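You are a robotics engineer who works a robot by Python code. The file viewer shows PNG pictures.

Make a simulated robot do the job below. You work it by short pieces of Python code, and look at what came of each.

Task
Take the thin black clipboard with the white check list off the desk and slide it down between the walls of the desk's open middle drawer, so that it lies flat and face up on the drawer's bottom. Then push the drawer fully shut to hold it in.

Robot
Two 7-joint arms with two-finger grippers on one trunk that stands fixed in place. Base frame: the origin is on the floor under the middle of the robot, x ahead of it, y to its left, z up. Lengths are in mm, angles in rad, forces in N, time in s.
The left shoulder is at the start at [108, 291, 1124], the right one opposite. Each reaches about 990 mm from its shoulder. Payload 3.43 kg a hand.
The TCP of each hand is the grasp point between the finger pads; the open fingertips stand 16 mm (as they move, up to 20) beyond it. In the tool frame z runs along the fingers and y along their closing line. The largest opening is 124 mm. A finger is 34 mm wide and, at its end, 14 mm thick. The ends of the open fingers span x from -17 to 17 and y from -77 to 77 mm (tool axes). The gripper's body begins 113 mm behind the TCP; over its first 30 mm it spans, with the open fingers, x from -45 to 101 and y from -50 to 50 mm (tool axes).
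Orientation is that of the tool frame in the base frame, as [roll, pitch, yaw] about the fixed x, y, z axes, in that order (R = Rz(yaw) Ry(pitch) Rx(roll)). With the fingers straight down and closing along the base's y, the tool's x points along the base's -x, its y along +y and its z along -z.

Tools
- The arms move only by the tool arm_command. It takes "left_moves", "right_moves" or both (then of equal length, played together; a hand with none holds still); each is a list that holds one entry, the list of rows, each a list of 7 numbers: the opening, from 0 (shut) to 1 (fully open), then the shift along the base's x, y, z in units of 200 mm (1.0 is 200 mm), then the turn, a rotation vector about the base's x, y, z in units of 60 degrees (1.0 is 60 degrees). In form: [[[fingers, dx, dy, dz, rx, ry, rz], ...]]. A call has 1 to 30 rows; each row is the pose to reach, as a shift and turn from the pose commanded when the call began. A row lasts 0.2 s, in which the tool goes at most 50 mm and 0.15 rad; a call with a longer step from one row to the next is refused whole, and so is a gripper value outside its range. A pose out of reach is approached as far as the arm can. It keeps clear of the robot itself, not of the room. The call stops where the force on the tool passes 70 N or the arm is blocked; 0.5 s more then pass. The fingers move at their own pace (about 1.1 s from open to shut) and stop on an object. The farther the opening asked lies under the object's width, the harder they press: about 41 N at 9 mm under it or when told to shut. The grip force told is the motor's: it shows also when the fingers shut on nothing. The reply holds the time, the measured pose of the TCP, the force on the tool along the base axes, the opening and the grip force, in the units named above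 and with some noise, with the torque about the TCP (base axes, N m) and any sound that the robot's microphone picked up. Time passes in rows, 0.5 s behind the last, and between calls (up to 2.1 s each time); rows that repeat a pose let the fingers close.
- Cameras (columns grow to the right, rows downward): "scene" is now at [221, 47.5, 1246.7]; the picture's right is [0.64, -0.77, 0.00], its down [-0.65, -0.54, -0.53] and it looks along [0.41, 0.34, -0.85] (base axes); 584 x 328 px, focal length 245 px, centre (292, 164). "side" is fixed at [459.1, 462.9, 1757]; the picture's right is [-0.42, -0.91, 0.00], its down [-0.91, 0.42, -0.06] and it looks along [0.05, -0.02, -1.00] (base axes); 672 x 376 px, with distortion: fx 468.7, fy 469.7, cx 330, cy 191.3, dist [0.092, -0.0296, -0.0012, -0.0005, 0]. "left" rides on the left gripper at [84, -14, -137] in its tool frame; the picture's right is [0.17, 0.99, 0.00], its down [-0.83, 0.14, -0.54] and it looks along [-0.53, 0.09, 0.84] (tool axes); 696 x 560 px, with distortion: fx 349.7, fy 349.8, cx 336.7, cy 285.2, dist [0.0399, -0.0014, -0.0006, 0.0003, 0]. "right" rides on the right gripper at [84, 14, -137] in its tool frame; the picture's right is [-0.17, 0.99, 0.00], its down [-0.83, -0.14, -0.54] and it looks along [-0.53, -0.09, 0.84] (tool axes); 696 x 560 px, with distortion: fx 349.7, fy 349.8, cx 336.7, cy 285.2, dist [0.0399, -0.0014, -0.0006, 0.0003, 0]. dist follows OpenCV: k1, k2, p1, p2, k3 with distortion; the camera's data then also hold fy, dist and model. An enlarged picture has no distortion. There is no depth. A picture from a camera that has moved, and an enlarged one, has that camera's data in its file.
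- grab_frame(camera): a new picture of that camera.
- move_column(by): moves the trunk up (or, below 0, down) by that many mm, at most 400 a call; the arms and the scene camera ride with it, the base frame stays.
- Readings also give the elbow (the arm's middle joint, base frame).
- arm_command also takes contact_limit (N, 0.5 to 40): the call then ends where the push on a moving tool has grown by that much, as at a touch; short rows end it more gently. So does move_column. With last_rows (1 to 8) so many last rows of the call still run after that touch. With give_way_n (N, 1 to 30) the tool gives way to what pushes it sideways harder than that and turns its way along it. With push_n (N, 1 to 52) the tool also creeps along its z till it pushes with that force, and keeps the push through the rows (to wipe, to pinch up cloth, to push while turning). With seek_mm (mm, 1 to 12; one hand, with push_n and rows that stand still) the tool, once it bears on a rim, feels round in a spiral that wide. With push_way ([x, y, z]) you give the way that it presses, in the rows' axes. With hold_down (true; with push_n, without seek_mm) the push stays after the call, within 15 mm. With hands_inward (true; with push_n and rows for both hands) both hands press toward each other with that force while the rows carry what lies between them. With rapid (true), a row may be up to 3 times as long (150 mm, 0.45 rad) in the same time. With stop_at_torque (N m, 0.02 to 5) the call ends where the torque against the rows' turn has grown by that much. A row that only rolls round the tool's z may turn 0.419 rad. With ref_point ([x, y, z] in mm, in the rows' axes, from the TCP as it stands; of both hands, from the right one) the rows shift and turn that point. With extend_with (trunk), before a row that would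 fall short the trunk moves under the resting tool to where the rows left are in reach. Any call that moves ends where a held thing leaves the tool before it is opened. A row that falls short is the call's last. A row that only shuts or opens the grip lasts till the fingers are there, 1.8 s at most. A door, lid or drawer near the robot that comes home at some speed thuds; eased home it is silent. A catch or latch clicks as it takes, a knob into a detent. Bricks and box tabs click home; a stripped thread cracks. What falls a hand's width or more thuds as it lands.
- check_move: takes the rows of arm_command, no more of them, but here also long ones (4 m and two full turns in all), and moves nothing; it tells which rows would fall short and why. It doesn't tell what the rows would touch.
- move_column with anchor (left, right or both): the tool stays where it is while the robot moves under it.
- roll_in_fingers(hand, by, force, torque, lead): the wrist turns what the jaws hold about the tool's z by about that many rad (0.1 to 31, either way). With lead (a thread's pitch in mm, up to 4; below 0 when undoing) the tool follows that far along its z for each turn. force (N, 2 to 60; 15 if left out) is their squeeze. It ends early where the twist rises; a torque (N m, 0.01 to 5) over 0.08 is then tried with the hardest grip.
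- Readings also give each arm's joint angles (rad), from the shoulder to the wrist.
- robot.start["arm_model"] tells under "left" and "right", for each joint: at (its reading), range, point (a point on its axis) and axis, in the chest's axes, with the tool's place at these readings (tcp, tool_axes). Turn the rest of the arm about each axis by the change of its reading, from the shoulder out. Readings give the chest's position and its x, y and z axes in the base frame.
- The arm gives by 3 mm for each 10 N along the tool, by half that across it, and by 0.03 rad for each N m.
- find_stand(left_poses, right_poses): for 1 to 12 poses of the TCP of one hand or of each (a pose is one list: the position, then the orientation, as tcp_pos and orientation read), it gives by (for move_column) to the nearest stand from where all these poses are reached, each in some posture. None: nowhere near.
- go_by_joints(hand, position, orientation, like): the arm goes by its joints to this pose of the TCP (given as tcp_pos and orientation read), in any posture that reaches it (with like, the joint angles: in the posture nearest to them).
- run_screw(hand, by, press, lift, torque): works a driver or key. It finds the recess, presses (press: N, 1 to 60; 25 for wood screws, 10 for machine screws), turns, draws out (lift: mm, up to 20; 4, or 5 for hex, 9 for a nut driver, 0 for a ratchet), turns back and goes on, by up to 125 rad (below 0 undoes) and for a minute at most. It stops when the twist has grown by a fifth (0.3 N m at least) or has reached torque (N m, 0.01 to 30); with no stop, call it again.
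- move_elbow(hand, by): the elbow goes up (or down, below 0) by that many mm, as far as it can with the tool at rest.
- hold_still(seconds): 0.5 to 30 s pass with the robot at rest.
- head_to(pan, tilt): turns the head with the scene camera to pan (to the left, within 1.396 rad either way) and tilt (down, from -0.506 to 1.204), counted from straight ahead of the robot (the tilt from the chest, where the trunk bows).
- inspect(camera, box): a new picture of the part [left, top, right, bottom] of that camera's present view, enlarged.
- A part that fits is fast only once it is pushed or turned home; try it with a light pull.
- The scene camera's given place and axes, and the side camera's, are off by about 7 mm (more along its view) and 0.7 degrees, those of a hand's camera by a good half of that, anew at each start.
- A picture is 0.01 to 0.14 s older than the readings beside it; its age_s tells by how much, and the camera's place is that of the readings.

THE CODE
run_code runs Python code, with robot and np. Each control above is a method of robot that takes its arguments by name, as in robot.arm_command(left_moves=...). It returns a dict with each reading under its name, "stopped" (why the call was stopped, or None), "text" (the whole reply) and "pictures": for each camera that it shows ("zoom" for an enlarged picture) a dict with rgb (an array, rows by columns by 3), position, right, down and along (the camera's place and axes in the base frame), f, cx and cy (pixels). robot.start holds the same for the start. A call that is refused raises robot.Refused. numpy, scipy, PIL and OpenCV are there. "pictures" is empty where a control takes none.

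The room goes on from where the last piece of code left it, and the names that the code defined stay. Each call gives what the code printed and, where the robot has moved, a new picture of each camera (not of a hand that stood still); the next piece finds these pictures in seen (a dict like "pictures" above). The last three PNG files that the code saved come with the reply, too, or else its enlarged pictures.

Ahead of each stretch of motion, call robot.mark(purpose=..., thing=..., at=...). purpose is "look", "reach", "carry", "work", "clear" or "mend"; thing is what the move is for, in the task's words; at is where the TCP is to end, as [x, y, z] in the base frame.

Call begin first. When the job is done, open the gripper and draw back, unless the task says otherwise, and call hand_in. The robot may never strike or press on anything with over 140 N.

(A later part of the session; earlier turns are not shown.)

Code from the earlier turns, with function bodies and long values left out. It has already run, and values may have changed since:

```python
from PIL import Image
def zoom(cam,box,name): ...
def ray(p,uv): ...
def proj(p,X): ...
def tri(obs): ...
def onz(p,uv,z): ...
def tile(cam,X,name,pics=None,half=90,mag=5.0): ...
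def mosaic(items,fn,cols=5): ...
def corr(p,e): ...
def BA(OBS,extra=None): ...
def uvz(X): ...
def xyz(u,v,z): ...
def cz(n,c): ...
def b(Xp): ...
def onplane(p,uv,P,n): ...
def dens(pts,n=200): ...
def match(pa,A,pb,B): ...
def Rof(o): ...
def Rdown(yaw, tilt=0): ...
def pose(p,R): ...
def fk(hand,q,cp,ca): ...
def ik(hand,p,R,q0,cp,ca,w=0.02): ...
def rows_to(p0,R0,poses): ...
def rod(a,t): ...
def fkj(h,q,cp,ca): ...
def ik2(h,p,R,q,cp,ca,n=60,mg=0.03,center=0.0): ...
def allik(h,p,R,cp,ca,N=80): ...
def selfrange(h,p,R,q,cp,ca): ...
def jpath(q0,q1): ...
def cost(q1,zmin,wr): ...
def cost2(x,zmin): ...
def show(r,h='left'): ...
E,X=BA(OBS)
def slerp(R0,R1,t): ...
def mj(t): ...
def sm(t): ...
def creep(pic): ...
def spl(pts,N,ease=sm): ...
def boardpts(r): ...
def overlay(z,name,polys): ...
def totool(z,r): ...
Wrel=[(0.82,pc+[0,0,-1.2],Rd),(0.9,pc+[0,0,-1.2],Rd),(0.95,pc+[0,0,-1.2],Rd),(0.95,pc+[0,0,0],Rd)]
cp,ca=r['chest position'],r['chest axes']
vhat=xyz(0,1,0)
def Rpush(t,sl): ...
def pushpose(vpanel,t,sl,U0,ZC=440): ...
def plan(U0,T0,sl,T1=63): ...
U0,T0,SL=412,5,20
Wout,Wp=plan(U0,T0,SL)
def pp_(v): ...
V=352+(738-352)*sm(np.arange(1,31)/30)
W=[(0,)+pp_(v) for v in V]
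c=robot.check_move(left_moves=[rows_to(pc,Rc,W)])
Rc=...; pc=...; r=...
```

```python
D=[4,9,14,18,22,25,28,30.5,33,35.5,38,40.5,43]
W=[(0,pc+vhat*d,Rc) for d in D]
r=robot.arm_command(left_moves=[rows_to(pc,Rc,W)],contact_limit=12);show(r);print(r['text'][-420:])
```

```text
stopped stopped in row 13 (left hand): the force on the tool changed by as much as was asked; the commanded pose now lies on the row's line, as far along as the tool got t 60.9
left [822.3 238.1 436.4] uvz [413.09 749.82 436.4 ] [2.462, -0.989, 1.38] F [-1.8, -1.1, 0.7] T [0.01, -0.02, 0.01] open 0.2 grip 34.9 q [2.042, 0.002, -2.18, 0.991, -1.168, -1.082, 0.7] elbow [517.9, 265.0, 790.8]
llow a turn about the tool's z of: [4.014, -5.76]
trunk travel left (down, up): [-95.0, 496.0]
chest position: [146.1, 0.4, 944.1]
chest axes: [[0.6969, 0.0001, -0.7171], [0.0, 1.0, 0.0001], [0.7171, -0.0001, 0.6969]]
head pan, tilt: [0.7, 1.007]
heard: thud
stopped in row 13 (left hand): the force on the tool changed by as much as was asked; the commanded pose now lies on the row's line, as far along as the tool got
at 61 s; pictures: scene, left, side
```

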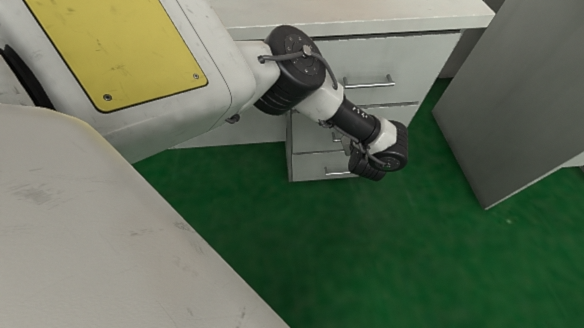

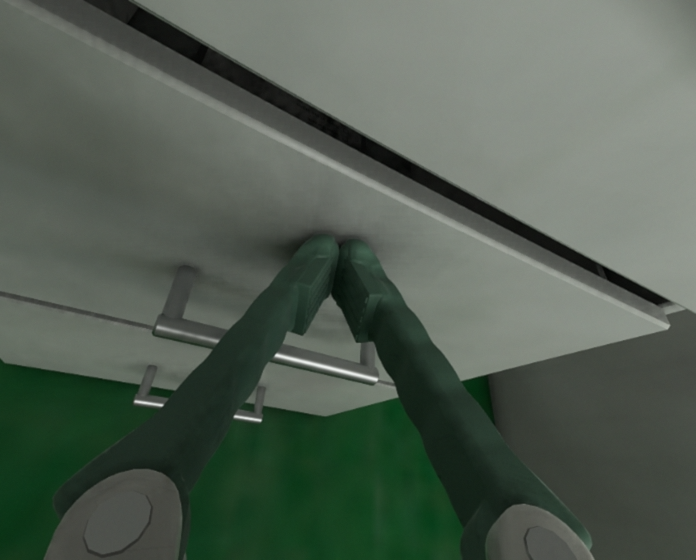

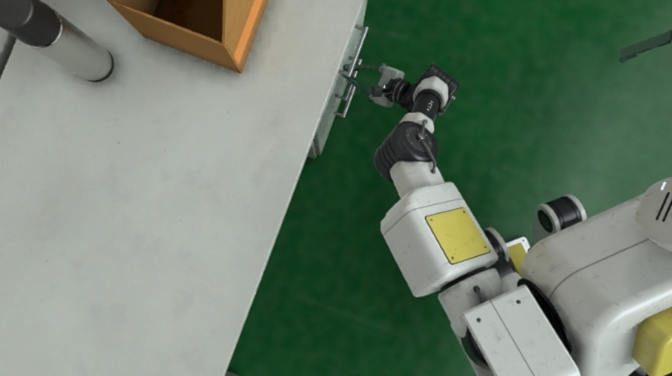

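```python
za=corr(zoom('side',[290,15,400,165],'side_shut'),E['side']);zb=corr(zoom('scene',[275,60,440,190],'scene_shut'),E['scene']);zc=corr(zoom('left',[540,230,696,370],'left_shut'),E['left'])
hs=[[xyz(347,734,z),xyz(479.5,734,z)] for z in(602.5,372,141.5)]
overlay(za,'side_shut',hs);overlay(zb,'scene_shut',hs+[[xyz(615,770,715),xyz(615,770,35)],[xyz(210,770,715),xyz(210,770,35)]])
for n in('side_shut','scene_shut'):
    im=Image.open(n+'.png');im.resize((im.width*2,im.height*2),Image.LANCZOS).save(n+'.png')
```

```text
side_shut {'position': array([ 459.1,  462.9, 1757. ]), 'right': array([-0.42, -0.91,  0.  ]), 'down': array([-0.91,  0.42, -0.06]), 'along': array([ 0.05, -0.02, -1.  ]), 'f': 1200.6, 'cx': 297.7, 'cy': 444.6, 'age_s': 0.052, 'rgb': (378, 672, 3)}
scene_shut {'position': array([ 287.6,   47.3, 1043.9]), 'right': array([ 0.64, -0.77, -0.  ]), 'down': array([-0.65, -0.54, -0.53]), 'along': array([ 0.41,  0.34, -0.85]), 'f': 618.9, 'cx': 126.7, 'cy': 262.4, 'age_s': 0.048, 'rgb': (328, 584, 3)}
left_shut {'position': array([719.1, 222.8, 558.4]), 'right': array([ 0.67, -0.57,  0.48]), 'down': array([-0.39, -0.82, -0.42]), 'along': array([ 0.63,  0.09, -0.77]), 'f': 1424.2, 'cx': -723.6, 'cy': 221.3, 'age_s': 0.034, 'rgb': (562, 696, 3)}
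at 61 s; pictures: left_shut.png, side_shut.png, scene_shut.png
```

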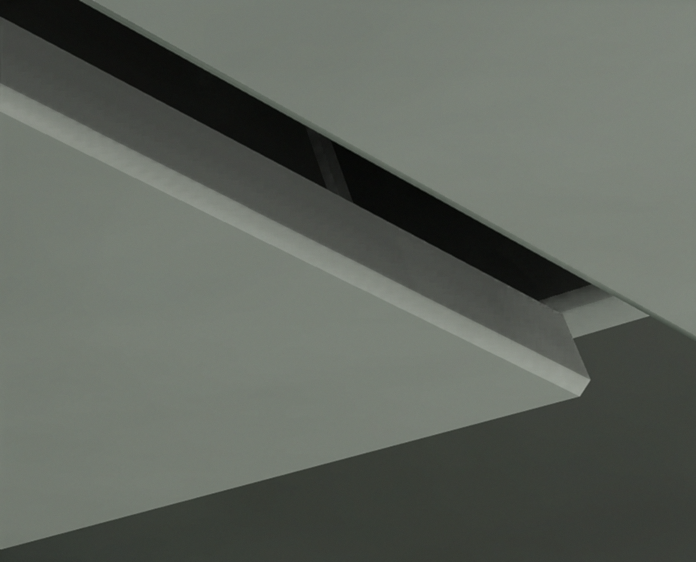

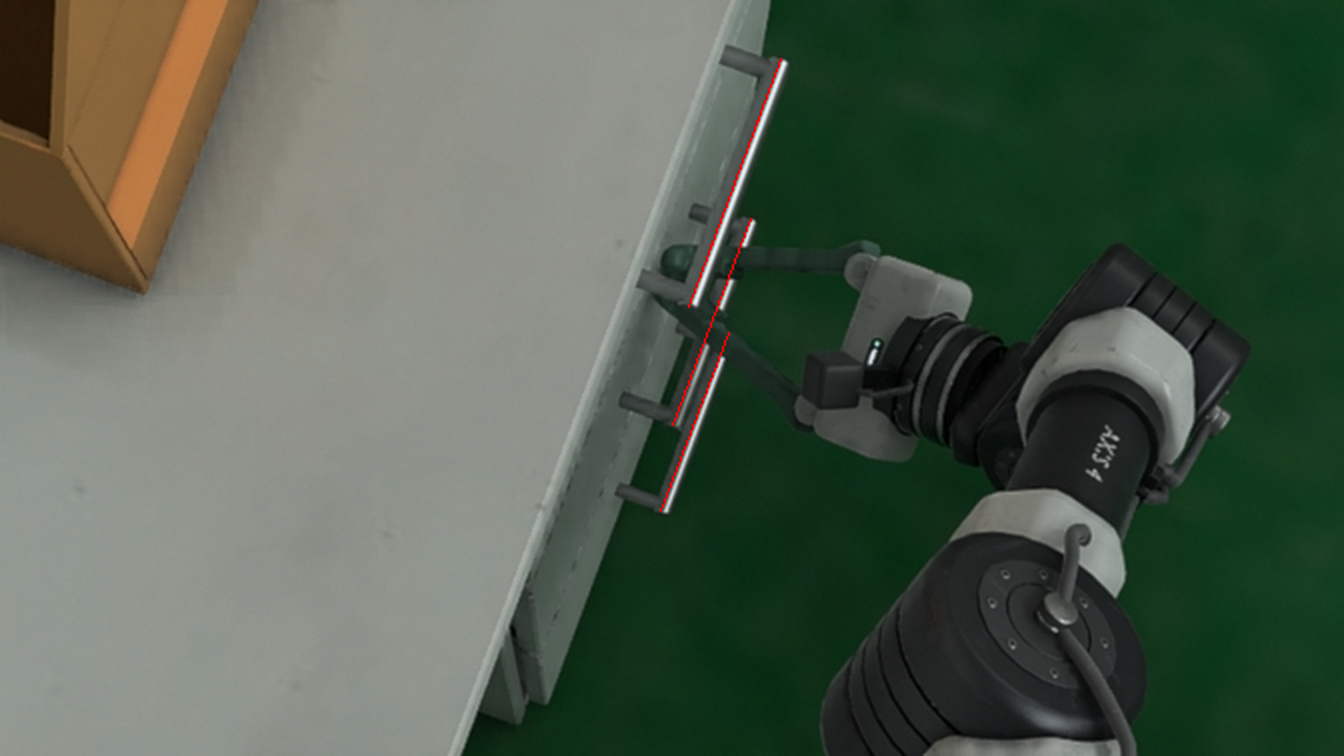

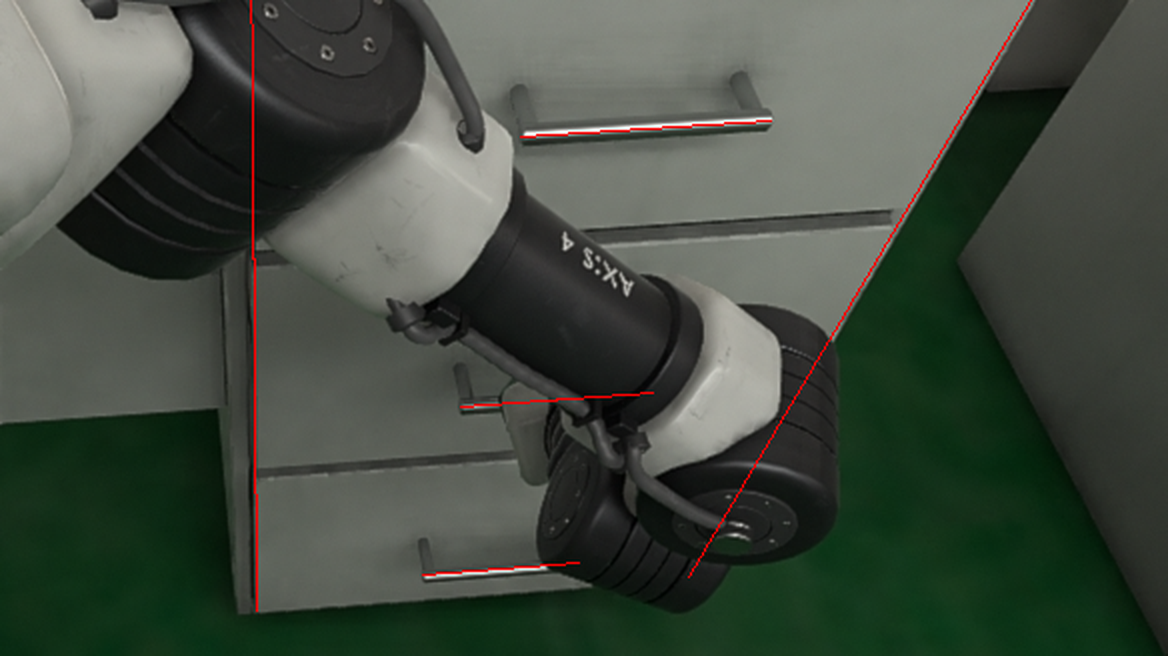

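```python
pc=np.array(r['left_tcp_pos'])
pe=xyz(395,590,480);Re=Rpush(40,SL)
T=sm(np.arange(1,11)/10)
W=[(float(np.clip((t-0.1)/0.6,0,1)),pc+(pe-pc)*np.array([t,t,t*t]),slerp(Rc,Re,t)) for t in T]
W+=[W[-1]]
c=robot.check_move(left_moves=[rows_to(pc,Rc,W)]);print(c['text'])
if 'every row' in c['text']:
    robot.mark(purpose='clear',thing='middle drawer',at=[float(a) for a in pe])
    r=robot.arm_command(left_moves=[rows_to(pc,Rc,W)]);show(r)
za=corr(zoom('side',[290,15,400,165],'side_end'),E['side']);overlay(za,'side_end',hs)
```

```text
every row is in reach
stopped None t 63.2
left [695.6 139.1 478. ] uvz [393.5  590.22 478.  ] [2.699, -0.652, 1.067] F [0.4, -0.4, 0.3] T [0.03, -0.02, 0.0] open 124.0 grip 0.1 q [2.29, 0.005, -2.164, 1.635, -1.426, -0.784, 1.173] elbow [543.4, 266.4, 882.5]
side_end {'position': array([ 459.1,  462.9, 1757. ]), 'right': array([-0.42, -0.91,  0.  ]), 'down': array([-0.91,  0.42, -0.06]), 'along': array([ 0.05, -0.02, -1.  ]), 'f': 1200.6, 'cx': 297.7, 'cy': 444.6, 'age_s': 0.042, 'rgb': (378, 672, 3)}
at 63 s; pictures: scene, left, side, side_end.png
```

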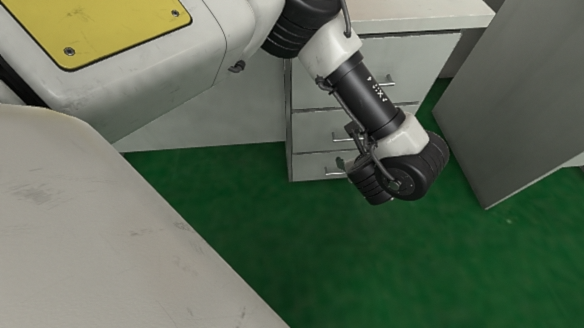

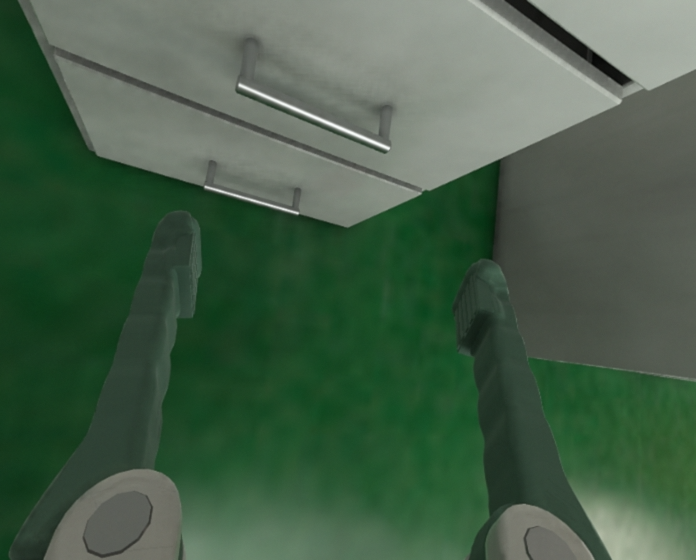

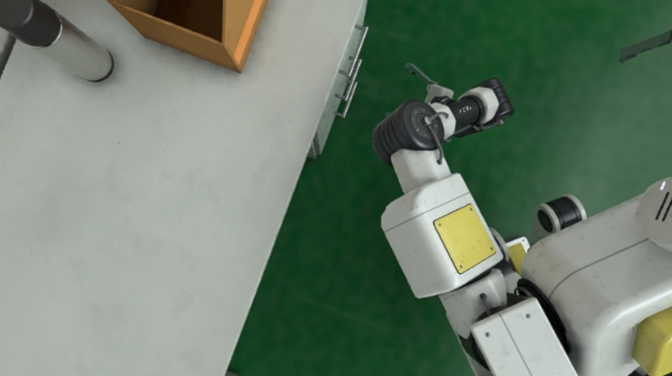

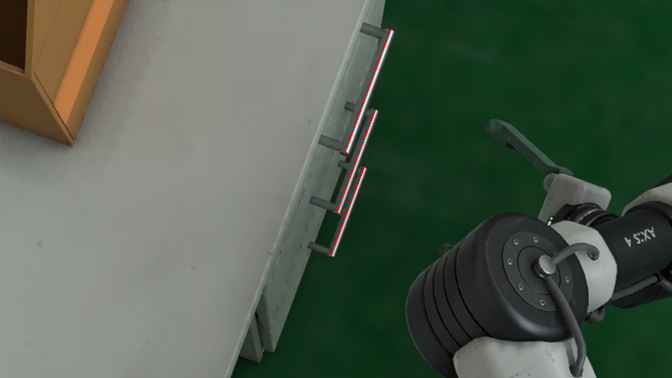

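Request:
hand_in()

```text
Handed in.
```

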